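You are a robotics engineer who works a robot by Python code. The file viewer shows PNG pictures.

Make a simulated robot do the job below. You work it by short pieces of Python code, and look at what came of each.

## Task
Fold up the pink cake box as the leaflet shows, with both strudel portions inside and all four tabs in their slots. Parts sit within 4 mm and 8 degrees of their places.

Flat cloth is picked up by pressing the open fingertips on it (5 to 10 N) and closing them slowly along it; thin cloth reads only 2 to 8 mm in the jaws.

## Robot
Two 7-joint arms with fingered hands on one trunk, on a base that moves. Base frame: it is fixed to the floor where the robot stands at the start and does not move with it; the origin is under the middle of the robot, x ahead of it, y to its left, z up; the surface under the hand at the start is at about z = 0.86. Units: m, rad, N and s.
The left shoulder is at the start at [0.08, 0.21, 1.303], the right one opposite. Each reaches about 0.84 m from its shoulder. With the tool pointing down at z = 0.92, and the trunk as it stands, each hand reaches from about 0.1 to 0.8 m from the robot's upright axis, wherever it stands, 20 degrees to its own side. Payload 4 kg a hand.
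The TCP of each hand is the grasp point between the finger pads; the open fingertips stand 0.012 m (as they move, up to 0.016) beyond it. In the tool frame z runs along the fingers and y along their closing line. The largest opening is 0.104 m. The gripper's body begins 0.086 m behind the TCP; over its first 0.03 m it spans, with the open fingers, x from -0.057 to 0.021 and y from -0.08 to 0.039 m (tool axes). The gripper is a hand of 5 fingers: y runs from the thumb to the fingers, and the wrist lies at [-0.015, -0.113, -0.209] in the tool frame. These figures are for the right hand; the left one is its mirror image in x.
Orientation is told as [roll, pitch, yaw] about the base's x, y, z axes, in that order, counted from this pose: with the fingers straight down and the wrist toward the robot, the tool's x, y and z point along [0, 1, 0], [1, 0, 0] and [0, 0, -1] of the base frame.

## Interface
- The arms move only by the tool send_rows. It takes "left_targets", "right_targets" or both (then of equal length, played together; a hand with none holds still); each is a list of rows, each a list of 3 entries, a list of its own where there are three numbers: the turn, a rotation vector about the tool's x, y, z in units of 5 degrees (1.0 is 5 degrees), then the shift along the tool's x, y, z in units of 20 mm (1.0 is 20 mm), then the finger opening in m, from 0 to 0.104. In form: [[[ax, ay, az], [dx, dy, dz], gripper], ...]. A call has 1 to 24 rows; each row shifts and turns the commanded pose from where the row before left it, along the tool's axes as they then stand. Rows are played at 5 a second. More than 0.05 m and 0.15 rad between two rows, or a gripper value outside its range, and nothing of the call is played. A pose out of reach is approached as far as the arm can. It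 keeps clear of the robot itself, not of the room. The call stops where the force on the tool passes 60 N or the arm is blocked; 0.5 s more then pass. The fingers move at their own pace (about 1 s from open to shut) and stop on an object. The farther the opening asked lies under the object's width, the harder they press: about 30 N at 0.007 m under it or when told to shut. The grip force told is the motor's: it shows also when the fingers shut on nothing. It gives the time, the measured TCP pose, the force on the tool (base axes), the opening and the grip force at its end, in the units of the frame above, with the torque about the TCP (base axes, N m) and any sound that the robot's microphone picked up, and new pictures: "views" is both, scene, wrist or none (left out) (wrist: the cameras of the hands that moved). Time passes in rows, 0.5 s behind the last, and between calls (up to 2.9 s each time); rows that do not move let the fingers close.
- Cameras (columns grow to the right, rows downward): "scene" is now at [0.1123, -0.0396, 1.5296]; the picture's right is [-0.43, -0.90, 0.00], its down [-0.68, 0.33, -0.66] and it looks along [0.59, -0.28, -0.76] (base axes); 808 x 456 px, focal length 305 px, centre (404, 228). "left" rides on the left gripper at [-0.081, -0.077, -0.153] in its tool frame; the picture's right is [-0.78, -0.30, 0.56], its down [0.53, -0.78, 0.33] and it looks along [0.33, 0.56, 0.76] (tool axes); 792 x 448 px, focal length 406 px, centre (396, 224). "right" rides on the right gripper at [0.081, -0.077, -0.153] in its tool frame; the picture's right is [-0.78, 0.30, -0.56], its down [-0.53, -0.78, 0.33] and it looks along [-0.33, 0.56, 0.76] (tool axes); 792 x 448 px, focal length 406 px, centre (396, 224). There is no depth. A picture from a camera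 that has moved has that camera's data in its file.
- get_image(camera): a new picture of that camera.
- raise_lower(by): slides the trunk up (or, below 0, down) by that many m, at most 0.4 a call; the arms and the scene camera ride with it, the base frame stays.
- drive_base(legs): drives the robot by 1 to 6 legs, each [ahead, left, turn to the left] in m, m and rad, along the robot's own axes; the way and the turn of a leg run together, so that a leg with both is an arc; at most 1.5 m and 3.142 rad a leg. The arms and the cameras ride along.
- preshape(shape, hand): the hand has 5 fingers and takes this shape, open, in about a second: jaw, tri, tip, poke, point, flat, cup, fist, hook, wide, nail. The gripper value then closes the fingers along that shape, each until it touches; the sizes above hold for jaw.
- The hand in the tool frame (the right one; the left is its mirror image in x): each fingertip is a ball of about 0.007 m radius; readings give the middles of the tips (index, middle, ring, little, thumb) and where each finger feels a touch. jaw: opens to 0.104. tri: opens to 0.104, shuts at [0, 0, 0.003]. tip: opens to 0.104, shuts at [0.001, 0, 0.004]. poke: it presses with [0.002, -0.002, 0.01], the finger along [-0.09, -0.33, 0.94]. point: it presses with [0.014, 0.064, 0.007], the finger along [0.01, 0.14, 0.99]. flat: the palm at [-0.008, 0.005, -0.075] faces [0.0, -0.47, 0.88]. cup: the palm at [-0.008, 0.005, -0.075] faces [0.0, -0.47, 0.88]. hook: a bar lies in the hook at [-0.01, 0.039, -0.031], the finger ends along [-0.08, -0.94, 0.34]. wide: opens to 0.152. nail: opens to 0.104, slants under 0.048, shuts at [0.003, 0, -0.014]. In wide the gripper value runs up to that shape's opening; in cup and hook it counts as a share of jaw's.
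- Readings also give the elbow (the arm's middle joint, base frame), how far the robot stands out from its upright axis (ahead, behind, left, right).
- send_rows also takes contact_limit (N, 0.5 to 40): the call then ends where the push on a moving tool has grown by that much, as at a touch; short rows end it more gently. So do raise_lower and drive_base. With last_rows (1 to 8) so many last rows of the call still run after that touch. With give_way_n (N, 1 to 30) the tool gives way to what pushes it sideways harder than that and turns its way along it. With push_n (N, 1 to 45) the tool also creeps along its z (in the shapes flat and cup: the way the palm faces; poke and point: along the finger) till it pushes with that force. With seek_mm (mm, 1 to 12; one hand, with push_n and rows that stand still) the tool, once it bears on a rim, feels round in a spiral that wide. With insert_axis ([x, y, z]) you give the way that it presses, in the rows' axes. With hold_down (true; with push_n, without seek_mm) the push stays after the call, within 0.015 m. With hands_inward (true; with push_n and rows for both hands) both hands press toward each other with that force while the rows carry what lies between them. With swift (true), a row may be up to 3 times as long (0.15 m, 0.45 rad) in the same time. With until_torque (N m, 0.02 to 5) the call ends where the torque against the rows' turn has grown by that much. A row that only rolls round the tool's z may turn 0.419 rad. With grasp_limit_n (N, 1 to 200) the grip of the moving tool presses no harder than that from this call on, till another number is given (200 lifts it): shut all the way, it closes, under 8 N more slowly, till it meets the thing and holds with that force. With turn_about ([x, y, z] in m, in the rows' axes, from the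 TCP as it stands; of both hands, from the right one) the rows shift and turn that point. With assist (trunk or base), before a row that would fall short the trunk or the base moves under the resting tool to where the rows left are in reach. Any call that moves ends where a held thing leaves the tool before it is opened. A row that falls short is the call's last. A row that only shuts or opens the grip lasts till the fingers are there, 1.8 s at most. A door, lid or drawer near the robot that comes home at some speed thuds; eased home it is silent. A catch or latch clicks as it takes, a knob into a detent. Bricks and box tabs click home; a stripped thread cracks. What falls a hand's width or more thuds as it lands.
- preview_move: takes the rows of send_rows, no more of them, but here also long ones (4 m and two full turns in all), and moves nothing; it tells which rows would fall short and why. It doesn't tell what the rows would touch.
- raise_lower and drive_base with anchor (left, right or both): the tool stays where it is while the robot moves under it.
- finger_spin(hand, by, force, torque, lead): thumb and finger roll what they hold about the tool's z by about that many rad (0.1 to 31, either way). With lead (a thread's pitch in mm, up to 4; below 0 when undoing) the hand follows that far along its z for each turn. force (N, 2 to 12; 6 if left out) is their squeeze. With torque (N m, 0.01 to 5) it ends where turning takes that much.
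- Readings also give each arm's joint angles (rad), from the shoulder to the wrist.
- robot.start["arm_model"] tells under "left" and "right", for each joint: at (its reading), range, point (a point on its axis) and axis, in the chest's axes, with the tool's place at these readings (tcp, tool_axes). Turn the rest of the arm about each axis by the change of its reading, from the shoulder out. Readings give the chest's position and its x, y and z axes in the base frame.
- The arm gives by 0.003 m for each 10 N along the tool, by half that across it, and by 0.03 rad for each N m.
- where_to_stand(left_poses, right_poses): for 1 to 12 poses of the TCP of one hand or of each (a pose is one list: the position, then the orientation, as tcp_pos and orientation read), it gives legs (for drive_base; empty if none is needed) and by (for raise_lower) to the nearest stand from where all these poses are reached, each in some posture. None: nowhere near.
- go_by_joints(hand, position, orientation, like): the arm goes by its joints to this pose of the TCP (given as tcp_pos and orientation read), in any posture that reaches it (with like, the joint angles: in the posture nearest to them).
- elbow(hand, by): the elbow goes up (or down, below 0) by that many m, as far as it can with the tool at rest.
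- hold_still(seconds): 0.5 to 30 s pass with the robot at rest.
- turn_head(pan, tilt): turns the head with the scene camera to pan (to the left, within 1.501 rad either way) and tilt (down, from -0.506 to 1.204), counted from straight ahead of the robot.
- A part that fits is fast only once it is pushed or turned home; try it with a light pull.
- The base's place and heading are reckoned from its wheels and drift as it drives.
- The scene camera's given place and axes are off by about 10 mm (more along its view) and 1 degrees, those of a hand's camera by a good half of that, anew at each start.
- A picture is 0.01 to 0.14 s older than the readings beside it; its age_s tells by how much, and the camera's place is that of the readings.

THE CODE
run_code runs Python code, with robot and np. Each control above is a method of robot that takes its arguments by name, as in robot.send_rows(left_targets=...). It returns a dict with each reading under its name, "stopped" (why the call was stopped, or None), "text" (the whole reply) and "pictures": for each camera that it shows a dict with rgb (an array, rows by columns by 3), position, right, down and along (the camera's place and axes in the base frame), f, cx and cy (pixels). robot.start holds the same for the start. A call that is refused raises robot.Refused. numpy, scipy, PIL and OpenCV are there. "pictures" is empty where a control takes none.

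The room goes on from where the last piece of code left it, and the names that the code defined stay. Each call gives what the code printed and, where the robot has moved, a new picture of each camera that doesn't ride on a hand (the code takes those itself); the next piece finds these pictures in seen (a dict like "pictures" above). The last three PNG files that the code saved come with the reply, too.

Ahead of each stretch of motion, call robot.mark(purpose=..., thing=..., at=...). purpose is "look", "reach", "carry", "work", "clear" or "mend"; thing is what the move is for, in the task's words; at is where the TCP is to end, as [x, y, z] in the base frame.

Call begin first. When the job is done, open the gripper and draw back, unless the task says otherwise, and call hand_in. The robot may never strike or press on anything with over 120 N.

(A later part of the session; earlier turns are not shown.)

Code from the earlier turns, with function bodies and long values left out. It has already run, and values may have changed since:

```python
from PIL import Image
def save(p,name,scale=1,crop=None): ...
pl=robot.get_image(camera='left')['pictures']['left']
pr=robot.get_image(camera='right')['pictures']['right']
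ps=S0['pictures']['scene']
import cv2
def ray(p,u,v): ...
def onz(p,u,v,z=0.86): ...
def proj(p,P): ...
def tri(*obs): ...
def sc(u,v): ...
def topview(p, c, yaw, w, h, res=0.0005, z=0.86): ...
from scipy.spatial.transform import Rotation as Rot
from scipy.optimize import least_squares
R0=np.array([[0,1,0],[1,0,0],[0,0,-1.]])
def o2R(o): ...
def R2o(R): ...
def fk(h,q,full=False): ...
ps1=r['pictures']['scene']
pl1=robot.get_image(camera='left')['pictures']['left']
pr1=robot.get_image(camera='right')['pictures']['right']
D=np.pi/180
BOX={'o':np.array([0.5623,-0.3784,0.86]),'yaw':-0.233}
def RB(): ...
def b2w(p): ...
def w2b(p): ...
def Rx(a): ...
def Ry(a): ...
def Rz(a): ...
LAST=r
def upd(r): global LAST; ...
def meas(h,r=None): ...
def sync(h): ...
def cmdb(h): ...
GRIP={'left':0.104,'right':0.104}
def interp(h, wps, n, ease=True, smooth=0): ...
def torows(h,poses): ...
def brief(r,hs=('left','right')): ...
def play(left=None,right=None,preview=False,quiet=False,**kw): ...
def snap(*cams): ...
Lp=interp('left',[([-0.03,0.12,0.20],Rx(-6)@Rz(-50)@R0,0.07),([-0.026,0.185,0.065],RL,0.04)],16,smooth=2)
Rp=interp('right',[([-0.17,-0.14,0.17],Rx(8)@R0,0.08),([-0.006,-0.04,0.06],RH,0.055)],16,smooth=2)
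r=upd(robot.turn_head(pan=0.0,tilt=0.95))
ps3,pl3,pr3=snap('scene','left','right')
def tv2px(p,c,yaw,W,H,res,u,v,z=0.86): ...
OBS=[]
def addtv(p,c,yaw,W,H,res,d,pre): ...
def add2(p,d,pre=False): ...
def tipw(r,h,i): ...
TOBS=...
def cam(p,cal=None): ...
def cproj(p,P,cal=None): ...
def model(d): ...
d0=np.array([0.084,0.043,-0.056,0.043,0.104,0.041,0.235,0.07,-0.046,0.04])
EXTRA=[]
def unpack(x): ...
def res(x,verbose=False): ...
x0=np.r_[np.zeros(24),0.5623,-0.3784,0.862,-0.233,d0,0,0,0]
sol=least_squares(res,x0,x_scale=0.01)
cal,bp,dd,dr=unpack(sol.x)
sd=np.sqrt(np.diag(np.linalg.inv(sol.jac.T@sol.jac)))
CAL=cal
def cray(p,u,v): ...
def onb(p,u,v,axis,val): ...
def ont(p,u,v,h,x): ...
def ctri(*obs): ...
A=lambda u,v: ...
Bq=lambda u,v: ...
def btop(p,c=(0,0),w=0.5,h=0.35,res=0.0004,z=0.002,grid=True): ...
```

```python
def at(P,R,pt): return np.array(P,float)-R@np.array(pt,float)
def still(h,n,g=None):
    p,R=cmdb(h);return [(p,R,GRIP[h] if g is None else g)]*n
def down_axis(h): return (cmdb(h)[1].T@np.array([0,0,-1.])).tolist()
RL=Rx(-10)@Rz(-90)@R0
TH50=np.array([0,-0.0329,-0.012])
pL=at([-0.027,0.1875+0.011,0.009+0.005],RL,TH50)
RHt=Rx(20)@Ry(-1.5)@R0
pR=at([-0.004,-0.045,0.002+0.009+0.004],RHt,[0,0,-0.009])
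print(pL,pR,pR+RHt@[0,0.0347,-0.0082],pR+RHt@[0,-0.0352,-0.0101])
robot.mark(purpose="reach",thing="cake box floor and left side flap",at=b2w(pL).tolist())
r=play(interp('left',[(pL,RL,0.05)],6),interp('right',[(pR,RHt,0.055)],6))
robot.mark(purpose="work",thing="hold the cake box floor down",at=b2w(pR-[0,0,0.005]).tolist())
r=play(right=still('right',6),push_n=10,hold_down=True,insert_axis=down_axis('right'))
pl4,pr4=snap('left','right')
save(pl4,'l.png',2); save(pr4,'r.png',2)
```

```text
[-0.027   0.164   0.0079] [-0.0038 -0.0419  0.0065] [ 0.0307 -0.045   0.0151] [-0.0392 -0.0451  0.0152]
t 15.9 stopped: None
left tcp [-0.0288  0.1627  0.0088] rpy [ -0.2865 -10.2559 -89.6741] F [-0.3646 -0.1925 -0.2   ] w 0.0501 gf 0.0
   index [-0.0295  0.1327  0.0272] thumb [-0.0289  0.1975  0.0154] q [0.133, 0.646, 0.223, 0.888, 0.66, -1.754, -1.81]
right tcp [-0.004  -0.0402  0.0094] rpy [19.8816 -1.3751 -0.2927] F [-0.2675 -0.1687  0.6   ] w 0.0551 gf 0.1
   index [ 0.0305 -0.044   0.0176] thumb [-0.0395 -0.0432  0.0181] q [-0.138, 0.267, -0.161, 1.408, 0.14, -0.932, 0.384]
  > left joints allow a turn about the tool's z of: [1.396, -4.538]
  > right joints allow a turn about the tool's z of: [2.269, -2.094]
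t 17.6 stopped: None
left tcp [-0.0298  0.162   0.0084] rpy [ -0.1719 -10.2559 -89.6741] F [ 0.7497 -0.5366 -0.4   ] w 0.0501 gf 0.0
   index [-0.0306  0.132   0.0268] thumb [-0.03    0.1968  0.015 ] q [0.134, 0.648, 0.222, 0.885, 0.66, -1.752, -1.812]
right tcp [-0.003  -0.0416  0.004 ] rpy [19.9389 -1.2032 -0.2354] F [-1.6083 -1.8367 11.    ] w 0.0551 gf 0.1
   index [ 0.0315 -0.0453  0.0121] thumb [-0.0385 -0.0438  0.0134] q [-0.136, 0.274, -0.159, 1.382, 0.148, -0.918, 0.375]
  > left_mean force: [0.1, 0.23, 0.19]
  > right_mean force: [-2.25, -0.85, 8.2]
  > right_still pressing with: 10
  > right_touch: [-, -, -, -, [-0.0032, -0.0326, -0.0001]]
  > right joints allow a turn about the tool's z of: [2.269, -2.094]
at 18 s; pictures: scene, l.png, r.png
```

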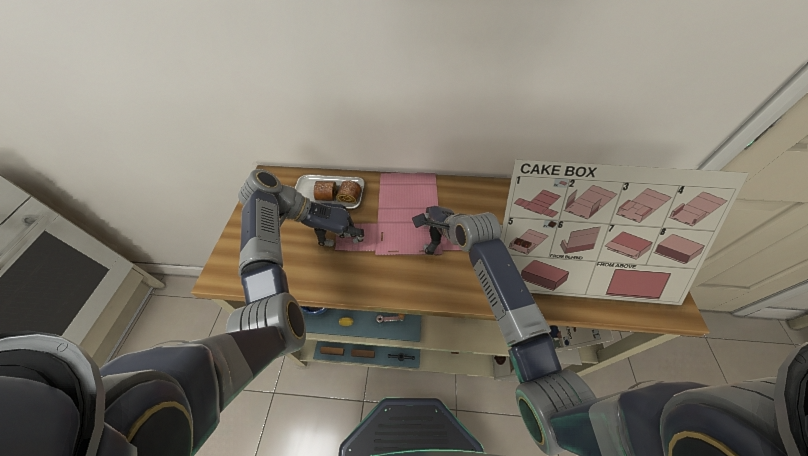

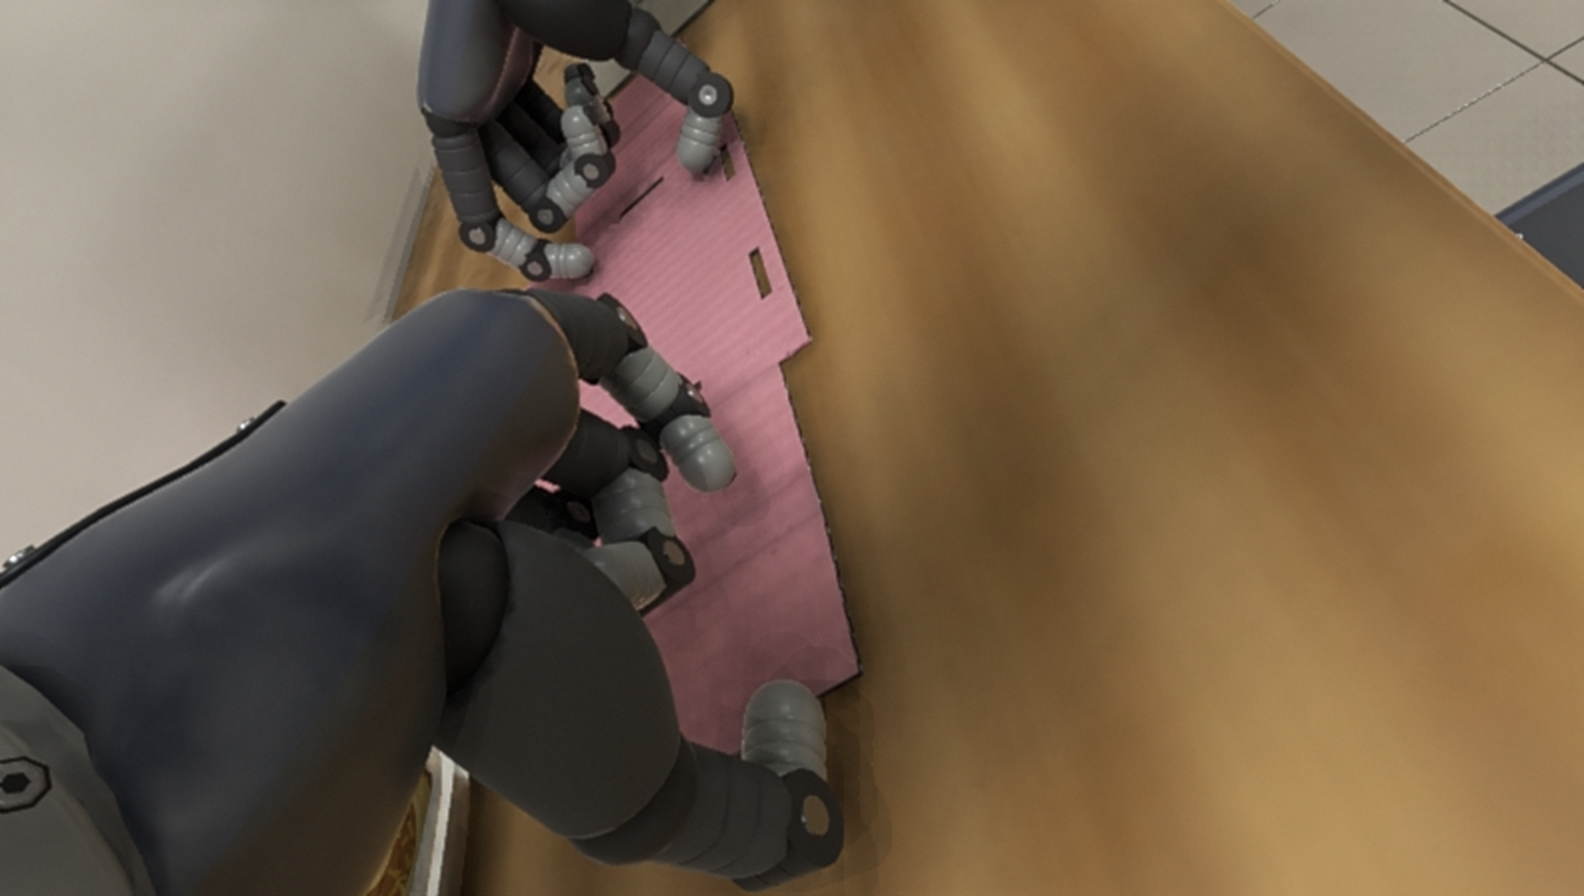

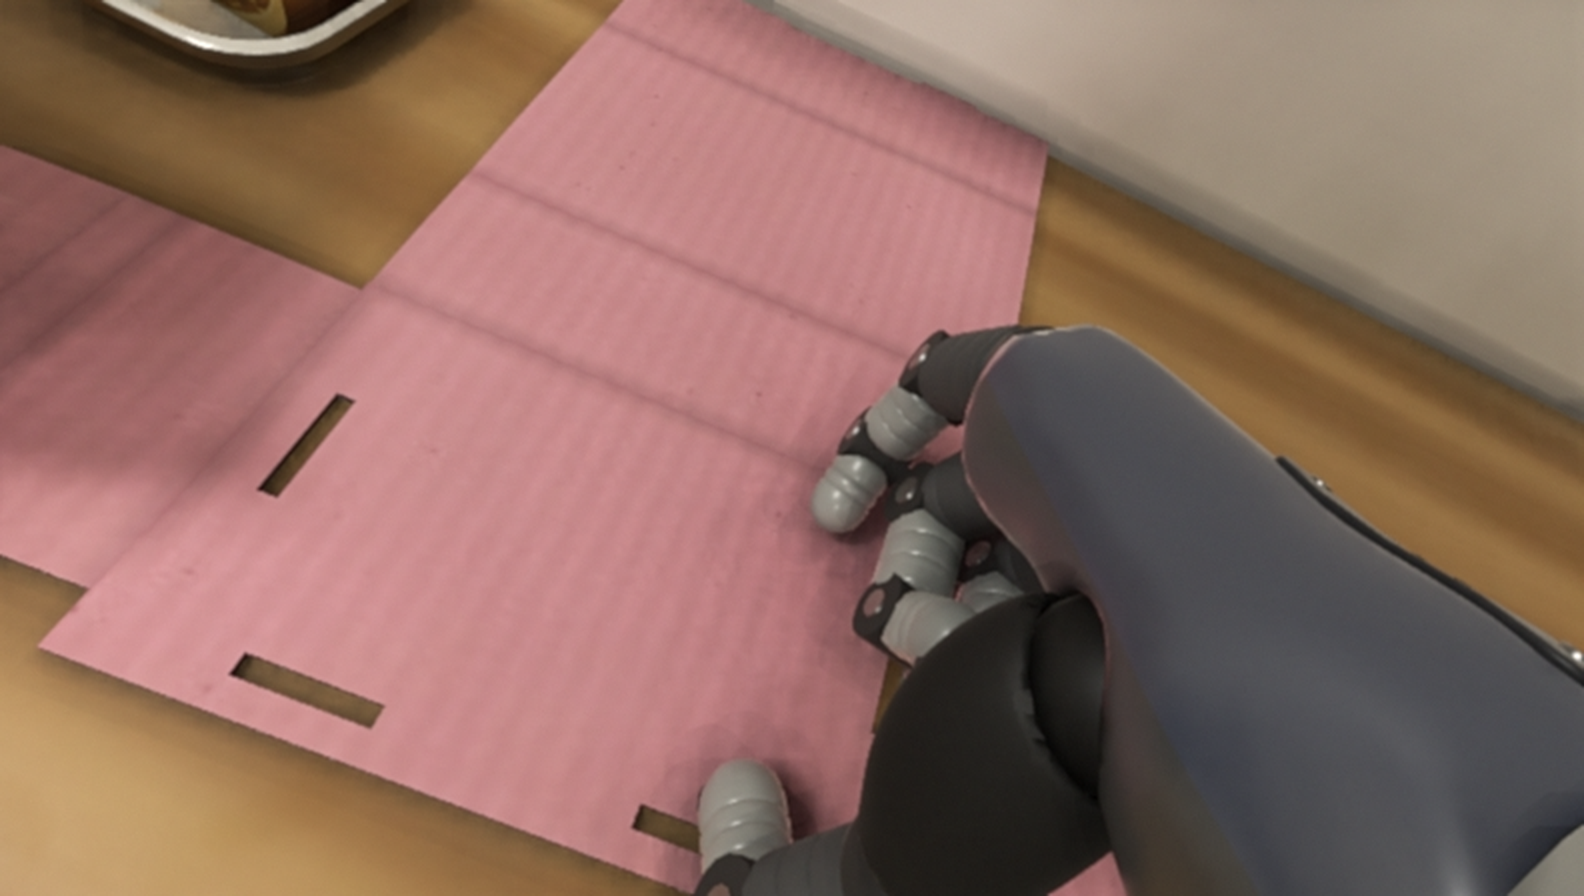

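```python
def touches(h,r=None):
    r=r or LAST;p,R=meas(h,r);t=r.get(h+'_touch')
    return t, None if t is None else [ (p+R@np.array(x)) if (x is not None and not isinstance(x,str)) else None for x in t]
print(touches('right'))
for n,p,uv in [('LEF',pl4,(861,671)),('FL',pl4,(811,340)),('LRF',pl4,(780,364)),('FL',pr4,(39,647)),('SL',pr4,(306,445)),('LRB',pr4,(361,289))]:
    print(n,onb(p,uv[0]/2,uv[1]/2,2,0.002))
robot.mark(purpose="reach",thing="left side flap",at=b2w([-0.03,0.162,0.003]).tolist())
r=play(left=still('left',6),push_n=2.5,insert_axis=down_axis('left'))
print(touches('left'))
pl5=snap('left');save(pl5,'l.png',8,(330,290,470,440))
print(onb(pl5,861/2,671/2,2,0.002))
```

```text
([None, None, None, None, [-0.0032, -0.0326, -0.0001]], [None, None, None, None, array([-0.0356, -0.0445,  0.0023])])
LEF [-0.0413  0.1878  0.002 ]
FL [-0.0552  0.0859  0.002 ]
LRF [-0.0433  0.0862  0.002 ]
FL [-0.0534  0.0836  0.002 ]
SL [0.0006 0.0698 0.002 ]
LRB [0.044  0.0843 0.002 ]
t 19.1 stopped: None
left tcp [-0.0299  0.1626  0.0022] rpy [ -0.1719 -10.2559 -89.7314] F [ 0.6781 -0.2453  0.2   ] w 0.0501 gf 0.0
   index [-0.0307  0.1326  0.0206] thumb [-0.03    0.1975  0.0088] q [0.136, 0.646, 0.222, 0.864, 0.658, -1.737, -1.826]
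right tcp [-0.0029 -0.0412  0.0029] rpy [19.9389 -1.2032 -0.35  ] F [-2.5249 -0.6203 10.9   ] w 0.0553 gf 0.1
   index [ 0.0317 -0.0451  0.011 ] thumb [-0.0387 -0.0446  0.0106] q [-0.136, 0.272, -0.159, 1.388, 0.147, -0.922, 0.379]
  > left_mean force: [-0.17, -0.04, 0.07]
  > right_mean force: [-2.16, -0.63, 10.47]
  > right_still pressing with: 10
  > right_touch: [-, -, -, -, [-0.0037, -0.0327, -0.0003]]
  > left joints allow a turn about the tool's z of: [1.222, -4.538]
(None, None)
[-0.0442  0.1901  0.002 ]
at 19 s; pictures: scene, l.png
```

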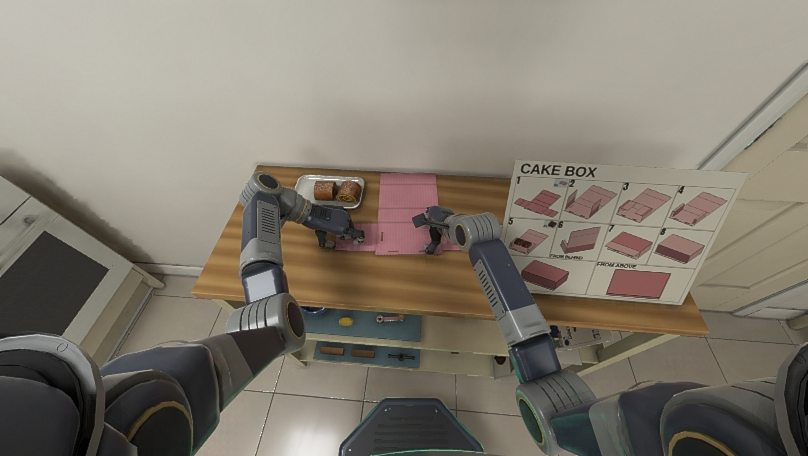

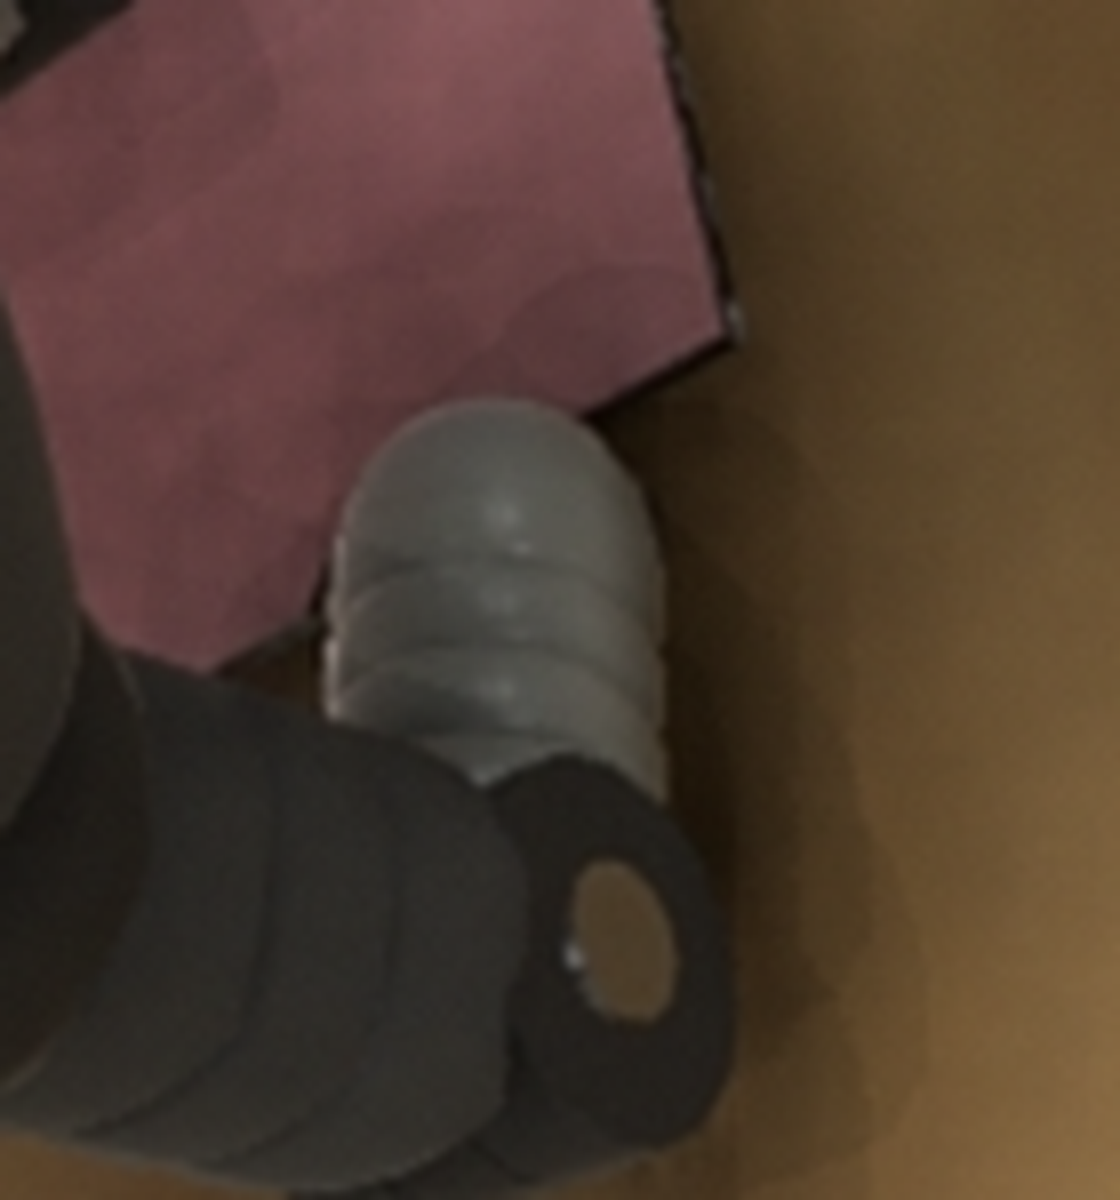

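```python
def rel(h,ds,g=None):
    p,R=cmdb(h);out=[]
    for d in ds:
        p=p+np.array(d,float);out.append((p,R,GRIP[h] if g is None else g))
    return out
robot.mark(purpose="work",thing="left side flap",at=b2w([-0.03,0.156,0.001]).tolist())
r=play(left=rel('left',[[0,0,0]]*3+[[0,-0.0012,0]]*5+[[0,0,0]]*2),push_n=3,insert_axis=down_axis('left'))
print(touches('left'))
pl5=snap('left');save(pl5,'l.png',8,(330,290,470,440))
```

```text
t 21.5 stopped: None
left tcp [-0.0282  0.1581  0.0009] rpy [  0.      -9.9695 -89.5596] F [-0.1297  3.8811  3.3   ] w 0.0498 gf 0.1
   index [-0.029   0.128   0.0192] thumb [-0.0297  0.1951  0.0076] q [0.124, 0.642, 0.22, 0.864, 0.658, -1.721, -1.82]
right tcp [-0.0038 -0.041   0.0025] rpy [19.9389 -1.2032 -0.35  ] F [-3.0105 -0.7396 10.    ] w 0.055 gf 0.1
   index [ 0.0307 -0.0449  0.0106] thumb [-0.0399 -0.044   0.0114] q [-0.138, 0.272, -0.159, 1.384, 0.147, -0.92, 0.379]
  > left_mean force: [0.41, 3.47, 3.05]
  > left_touch: [-, -, -, -, [0.0017, -0.032, -0.0052]]
  > right_mean force: [-3.01, -0.25, 9.28]
  > right_still pressing with: 10
  > right_touch: [-, -, -, -, [-0.0044, -0.0313, -0.0014]]
  > left joints allow a turn about the tool's z of: [1.222, -4.538]
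([None, None, None, None, [0.0017, -0.032, -0.0052]], [None, None, None, None, array([-0.0268,  0.1905,  0.0005])])
at 22 s; pictures: scene, l.png
```

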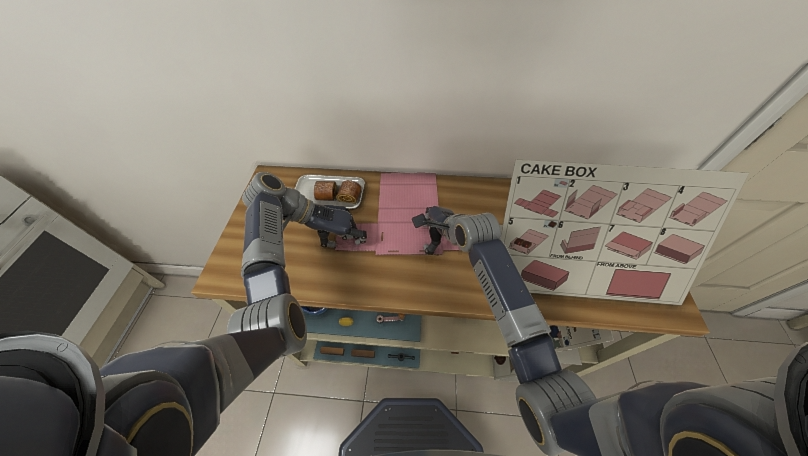

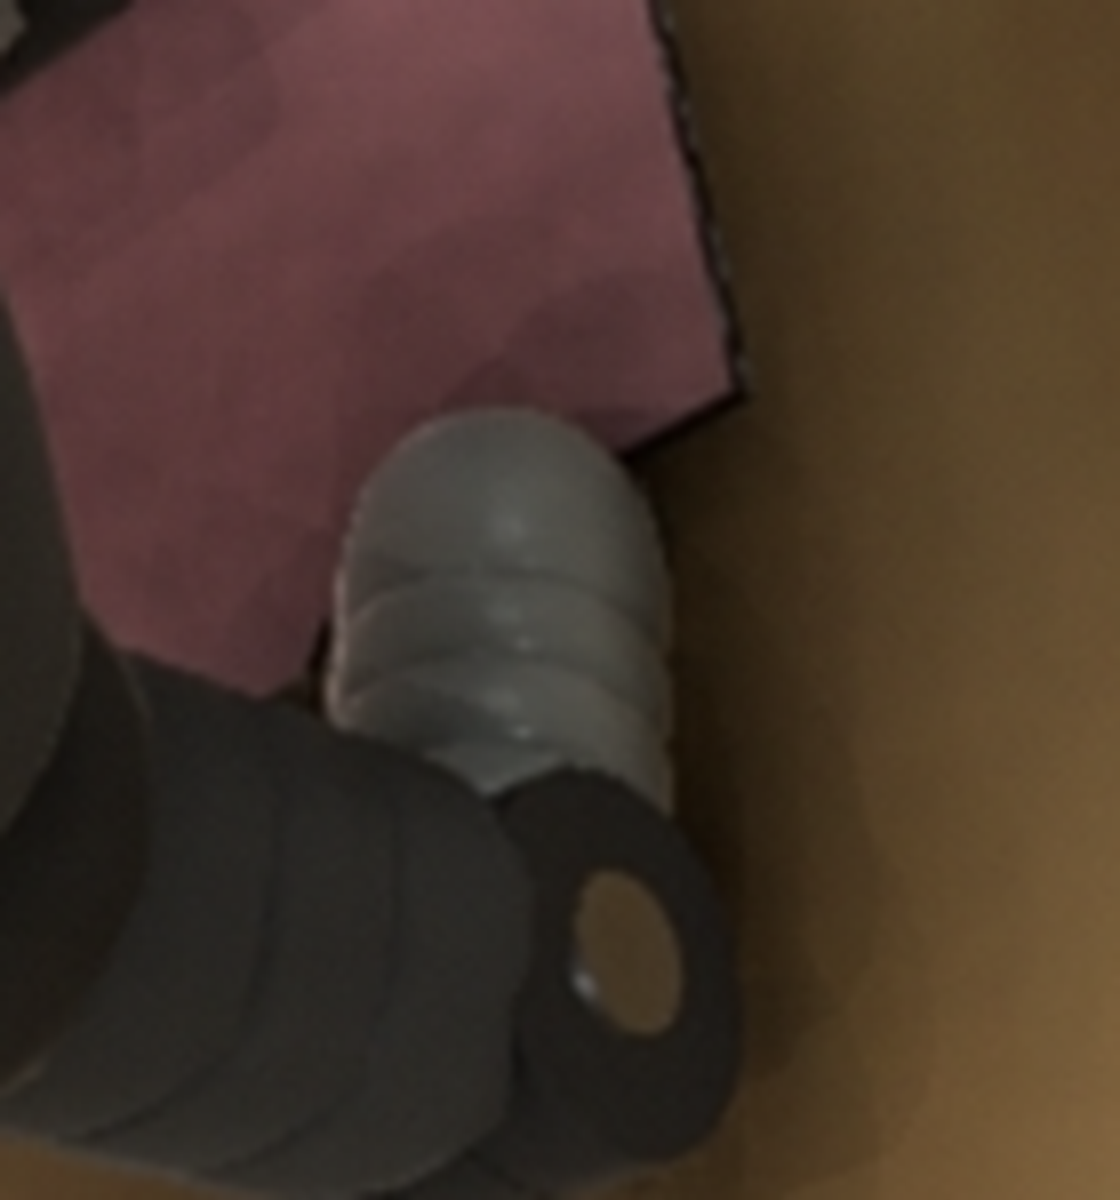

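```python
print(onb(pl5,330+730/8,290+388/8,2,0.002),onb(pl5,330+745/8,290+398/8,2,0.0),onb(pl5,330+622/8,290+450/8,2,0.002))
print(LAST['left_fingertips'])
b=ont(pl5,330+505/8,290+565/8,'left',-0.001);p,R=meas('left');print(b,p+R@b)
ps5=snap('scene');save(ps5,'s.png',10,(300,205,400,265));save(pl5,'l.png',2)
```

```text
[-0.039   0.1872  0.002 ] [-0.0386  0.187   0.    ] [-0.0319  0.1873  0.002 ]
[[-0.001, 0.0328, -0.0128], [0.0089, -0.0043, -0.0468], [0.0253, -0.0072, -0.0565], [0.0364, -0.0077, -0.0622], [-0.0012, -0.0353, -0.013]]
[-0.001  -0.0345 -0.0167] [-0.0295  0.1949  0.0113]
at 22 s; pictures: s.png, l.png
```

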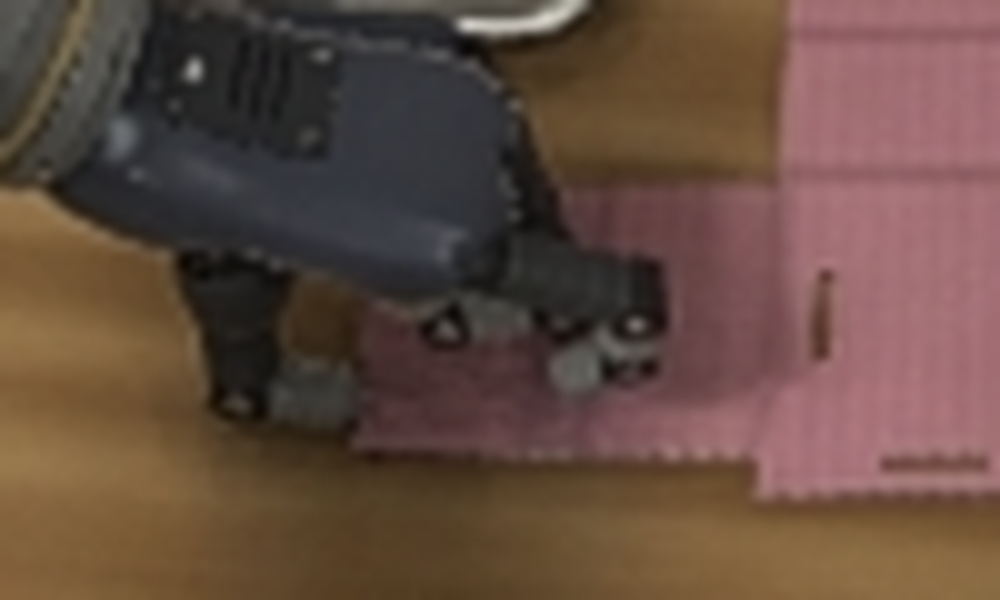

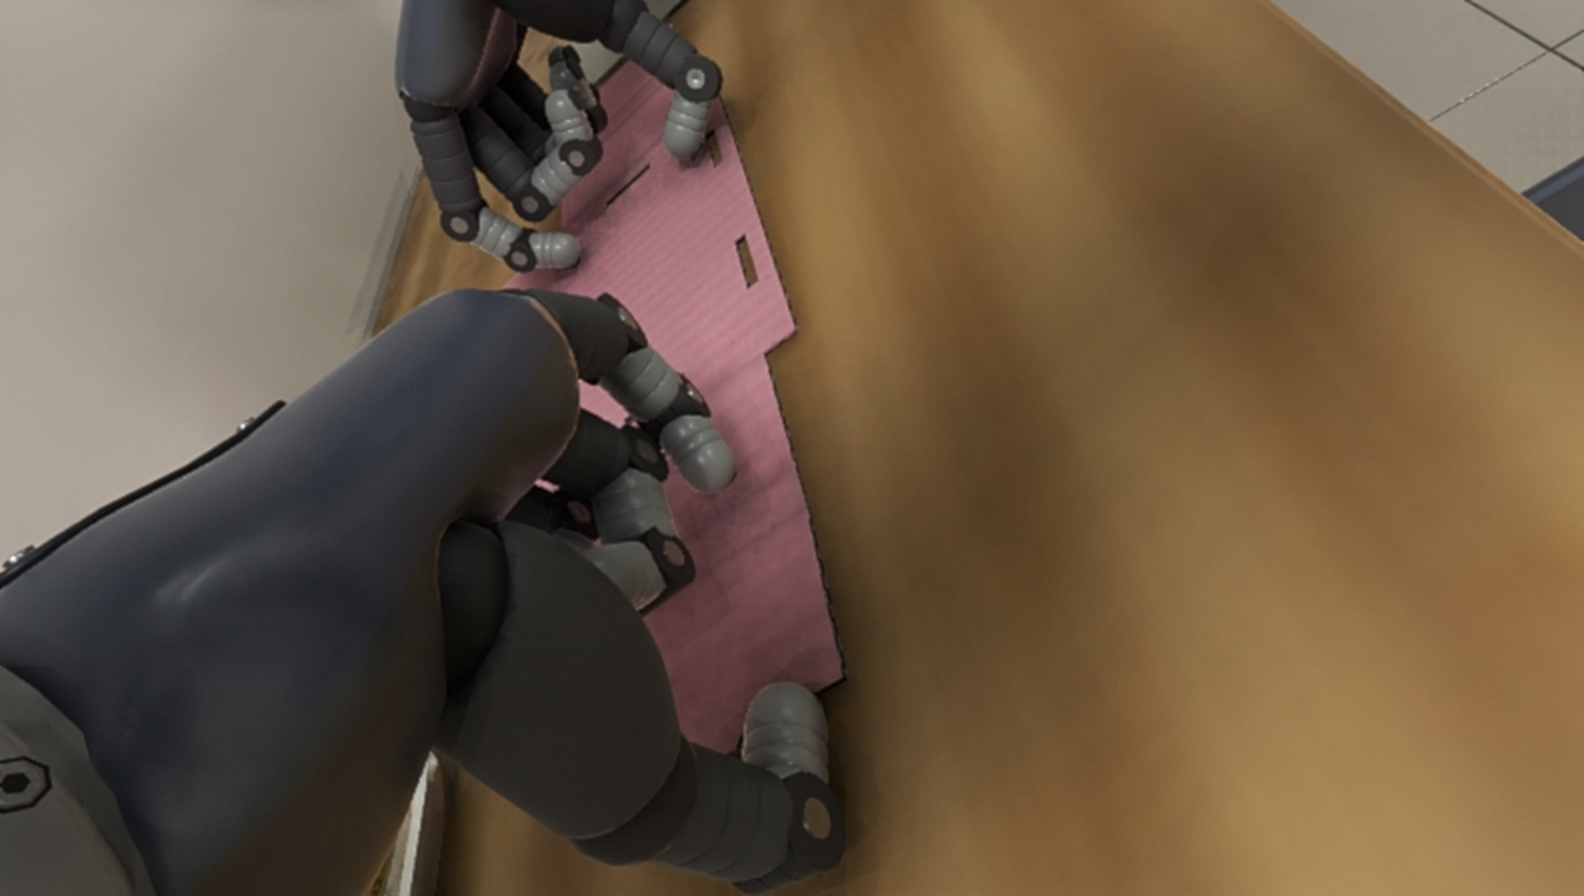

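```python
r=play(left=rel('left',[[0,-0.00125,0]]*4+[[0,0,0]]*3),push_n=2,insert_axis=down_axis('left'))
print(touches('left'))
pl5=snap('left');save(pl5,'l.png',8,(330,290,470,440))
ps5=snap('scene');save(ps5,'s.png',10,(300,205,400,265))
```

```text
t 23.4 stopped: None
left tcp [-0.028   0.1553  0.001 ] rpy [ -0.1719 -10.0268 -89.5023] F [-1.3276  7.4998  0.5   ] w 0.0496 gf 0.0
   index [-0.0287  0.1252  0.0193] thumb [-0.0298  0.1901  0.0074] q [0.117, 0.639, 0.22, 0.873, 0.66, -1.717, -1.81]
right tcp [-0.0029 -0.0414  0.004 ] rpy [19.767  -1.1459 -0.1781] F [-0.6166 -2.5199 10.    ] w 0.0552 gf 0.0
   index [ 0.0316 -0.0452  0.0121] thumb [-0.039  -0.0445  0.013 ] q [-0.136, 0.272, -0.159, 1.386, 0.148, -0.92, 0.374]
  > left_mean force: [1.61, 8.7, 1.27]
  > left_touch: [-, -, -, -, [0.0026, -0.0287, -0.0051]]
  > right_mean force: [-2.78, -2.4, 9.97]
  > right_still pressing with: 10
  > right_touch: [-, -, -, -, [-0.0042, -0.0324, -0.0013]]
  > left joints allow a turn about the tool's z of: [1.222, -4.538]
([None, None, None, None, [0.0026, -0.0287, -0.0051]], [None, None, None, None, array([-0.0256,  0.1844,  0.001 ])])
at 24 s; pictures: scene, l.png, s.png
```

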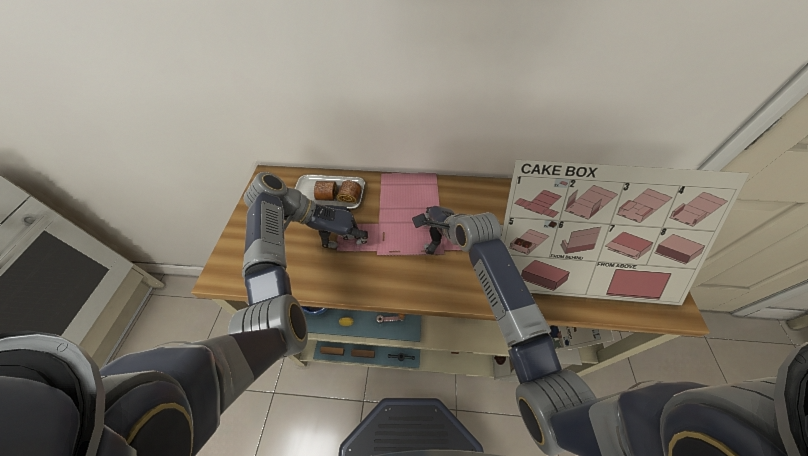

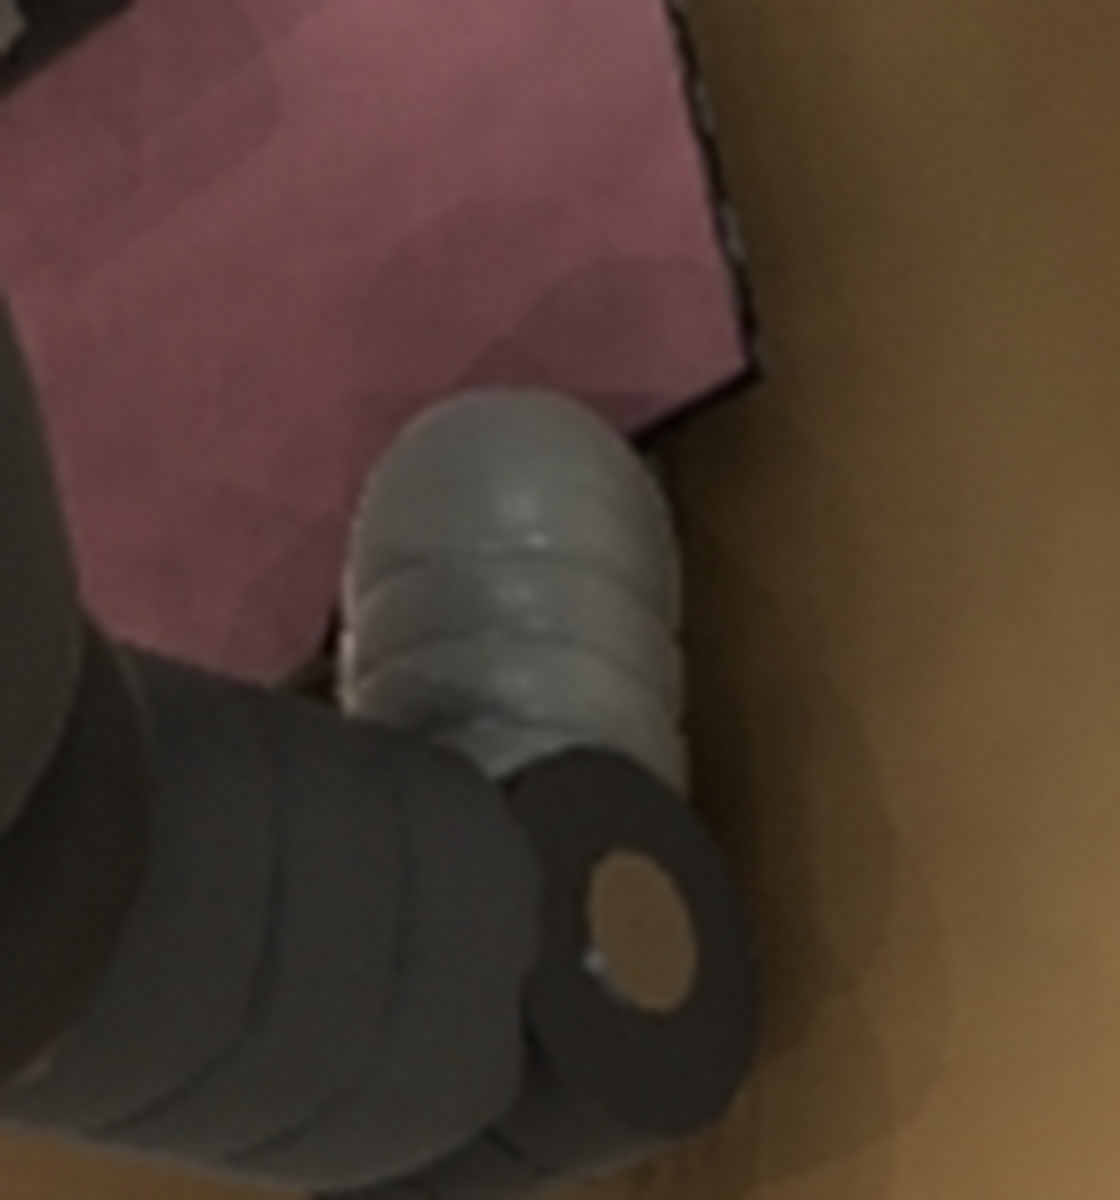

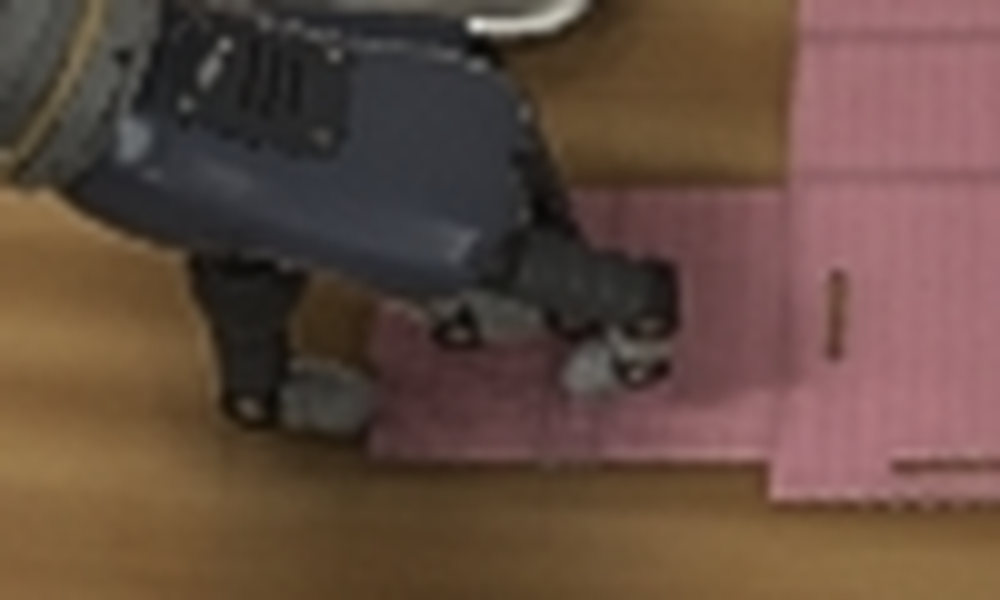

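```python
robot.mark(purpose="work",thing="left side flap",at=b2w([-0.028,0.149,0.031]).tolist())
zs=np.array([0,0.002,0.005,0.009,0.014,0.019,0.025,0.030]);ys=-zs**2/(2*0.075)
r=play(left=rel('left',[[0,dy,dz] for dy,dz in zip(np.diff(ys),np.diff(zs))]+[[0,0,0]]*2))
print(touches('left'))
pl6,pr6,ps6=snap('left','right','scene');save(pl6,'l.png',2);save(pr6,'r.png',2);save(ps6,'s.png',10,(300,195,400,265))
```

```text
t 25.4 stopped: None
left tcp [-0.0286  0.1465  0.0306] rpy [  0.0573  -9.8549 -89.9606] F [-1.4415  3.3529  1.7   ] w 0.0496 gf 0.1
   index [-0.0296  0.1163  0.0488] thumb [-0.0289  0.1792  0.0378] q [0.091, 0.639, 0.218, 0.97, 0.674, -1.78, -1.735]
right tcp [-0.0037 -0.0421  0.0032] rpy [19.9389 -1.2605 -0.1781] F [ 0.961  -2.2353  8.7   ] w 0.055 gf 0.1
   index [ 0.0309 -0.0459  0.0114] thumb [-0.0398 -0.0452  0.0121] q [-0.136, 0.272, -0.159, 1.384, 0.148, -0.916, 0.374]
  > left_mean force: [-0.33, 3.99, 1.27]
  > left_touch: [-, -, -, -, [0.004, -0.0277, -0.0057]]
  > right_mean force: [-0.35, -1.93, 9.02]
  > right_still pressing with: 10
  > right_touch: [-, -, -, -, [-0.0024, -0.0311, -0.0017]]
  > left joints allow a turn about the tool's z of: [1.396, -4.538]
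([None, None, None, None, [0.004, -0.0277, -0.0057]], [None, None, None, None, array([-0.0246,  0.1747,  0.0315])])
at 25 s; pictures: scene, l.png, r.png, s.png
```

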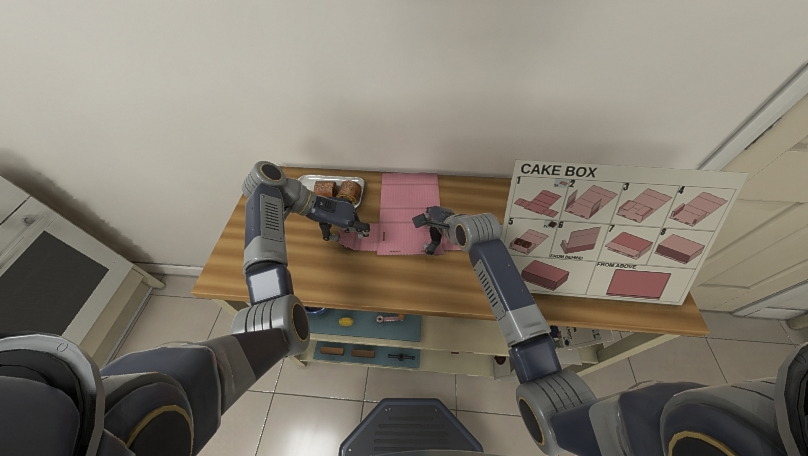

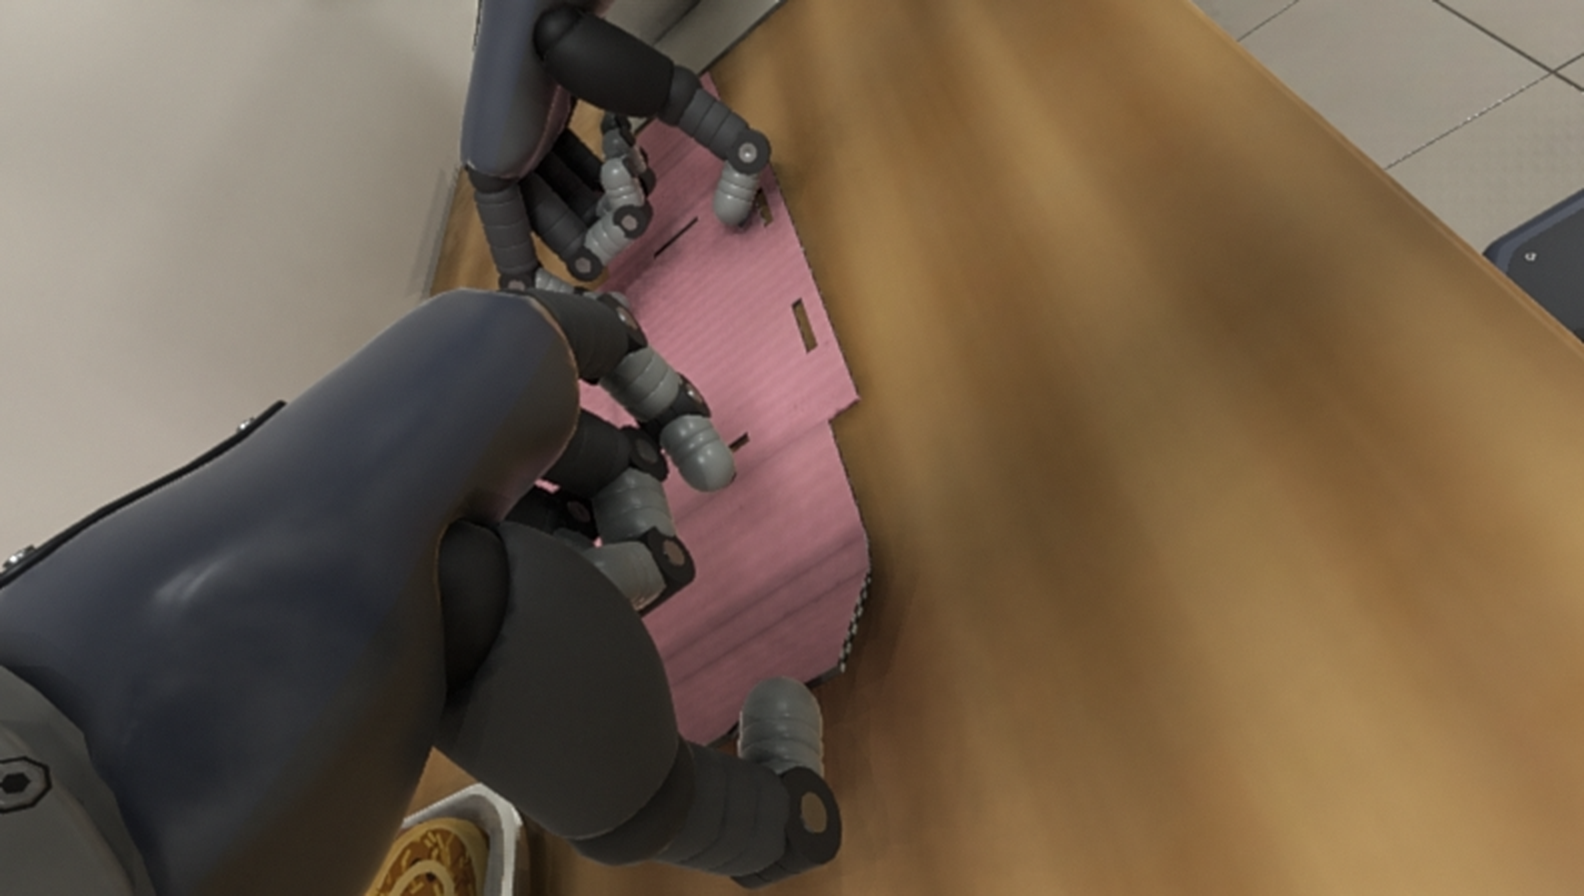

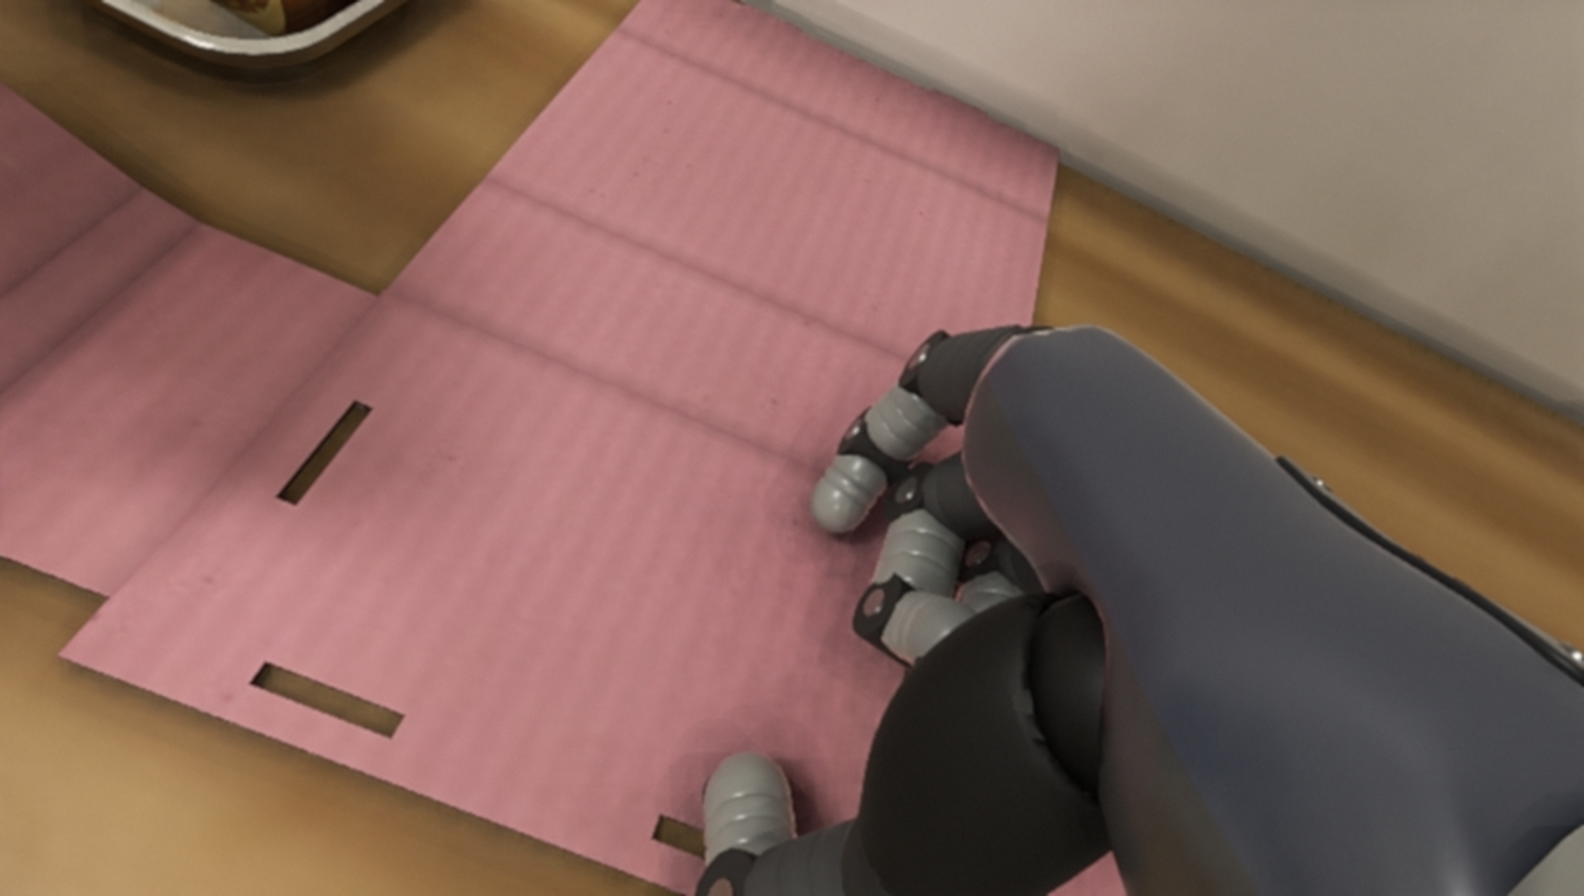

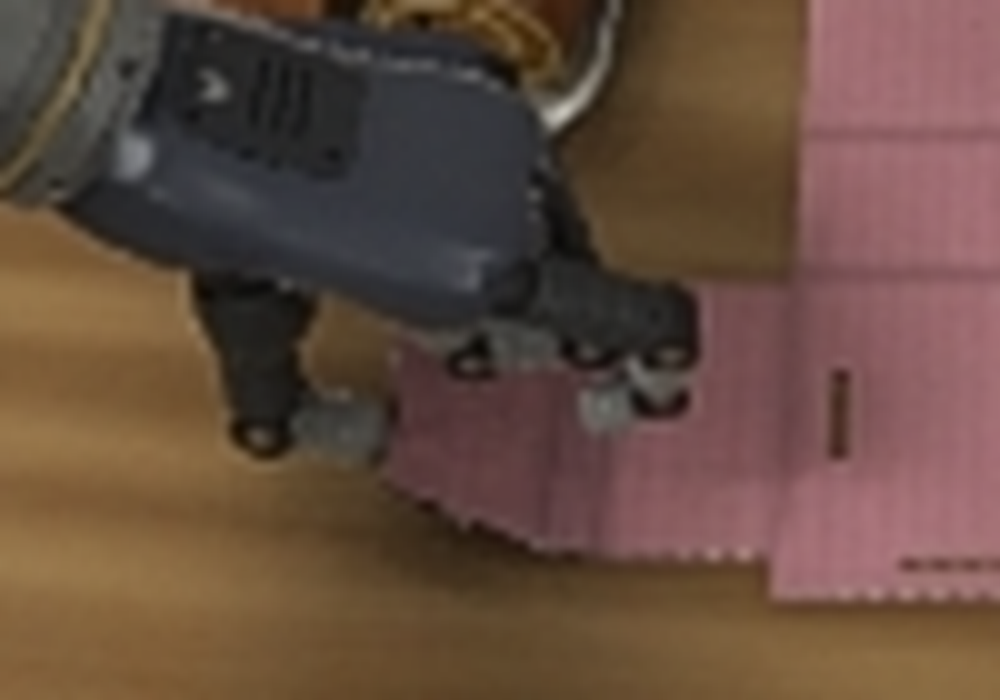

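```python
MP={k:np.array([*v,0.002]) for k,v in model(dd).items()}
def fitbox(obs,apply=True):
    # obs: (pic,name,u2,v2) in 2x pixels
    def f(x):
        o=np.array([x[0],x[1],BOX['o'][2]]);R=Rot.from_euler('z',x[2]).as_matrix()
        return np.concatenate([cproj(p,o+R@MP[k])-np.array([u,v])/2 for p,k,u,v in obs])
    s=least_squares(f,[BOX['o'][0],BOX['o'][1],BOX['yaw']],x_scale=0.01)
    print('shift',w2b([s.x[0],s.x[1],BOX['o'][2]]),'dyaw',(s.x[2]-BOX['yaw'])/D,'res',s.fun.round(1))
    if apply: BOX['o'][:2]=s.x[:2];BOX['yaw']=s.x[2]
fitbox([(pr6,'FL',59,655),(pr6,'SL',324,452),(pr6,'SFL',327,700),(pr6,'LRB',379,294),(pr6,'TR',1059,150),(pl6,'FL',859,399),(pl6,'SFL',804,325),(pl6,'SR',676,237)])
def prof(p,pts,X,s=2):
    P=np.array([onb(p,u/s,v/s,0,X) for u,v in pts]);print(P[:,1:].round(4).tolist())
    d=np.diff(P,axis=0);print(' len',np.linalg.norm(d,axis=1),' ang',np.arctan2(d[:,2],d[:,1])/D)
prof(pr6,[(379,294),(199,224),(143,187),(0,84)],0.0434)
prof(pl6,[(831,421),(864,535),(869,571),(838,669)],-0.0432)
brief(LAST)
```

```text
shift [-0.0001 -0.0039  0.    ] dyaw 0.11710966657136011 res [-1.   0.   0.9 -1.3  0.6 -0.2 -0.1 -0.7  1.5 -1.4  1.3 -1.4  1.6 -0.1
  0.3  0.6]
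[[0.0842, 0.0015], [0.131, -0.0006], [0.143, 0.0048], [0.1697, 0.0203]]
 len [0.0468 0.0132 0.0308]  ang [-2.5295 24.0389 30.1522]
[[0.0869, 0.0035], [0.1332, 0.0075], [0.1467, 0.0117], [0.1827, 0.0406]]
 len [0.0465 0.0141 0.0462]  ang [ 4.8842 17.4306 38.6993]
t 25.4 stopped: None
left tcp [-0.0281  0.1504  0.0306] rpy [  0.0573  -9.8549 -90.0777] F [-1.4347  3.3559  1.7   ] w 0.0496 gf 0.1
   index [-0.0292  0.1203  0.0488] thumb [-0.0284  0.1831  0.0378] q [0.091, 0.639, 0.218, 0.97, 0.674, -1.78, -1.735]
right tcp [-0.0036 -0.0383  0.0032] rpy [19.9389 -1.2605 -0.2952] F [ 0.9564 -2.2372  8.7   ] w 0.055 gf 0.1
   index [ 0.0309 -0.0421  0.0114] thumb [-0.0397 -0.0413  0.0121] q [-0.136, 0.272, -0.159, 1.384, 0.148, -0.916, 0.374]
  > left_mean force: [-0.33, 3.99, 1.27]
  > left_touch: [-, -, -, -, [0.004, -0.0277, -0.0057]]
  > right_mean force: [-0.35, -1.93, 9.02]
  > right_still pressing with: 10
  > right_touch: [-, -, -, -, [-0.0024, -0.0311, -0.0017]]
  > left joints allow a turn about the tool's z of: [1.396, -4.538]
at 25 s; pictures: none, as the robot has not moved
```

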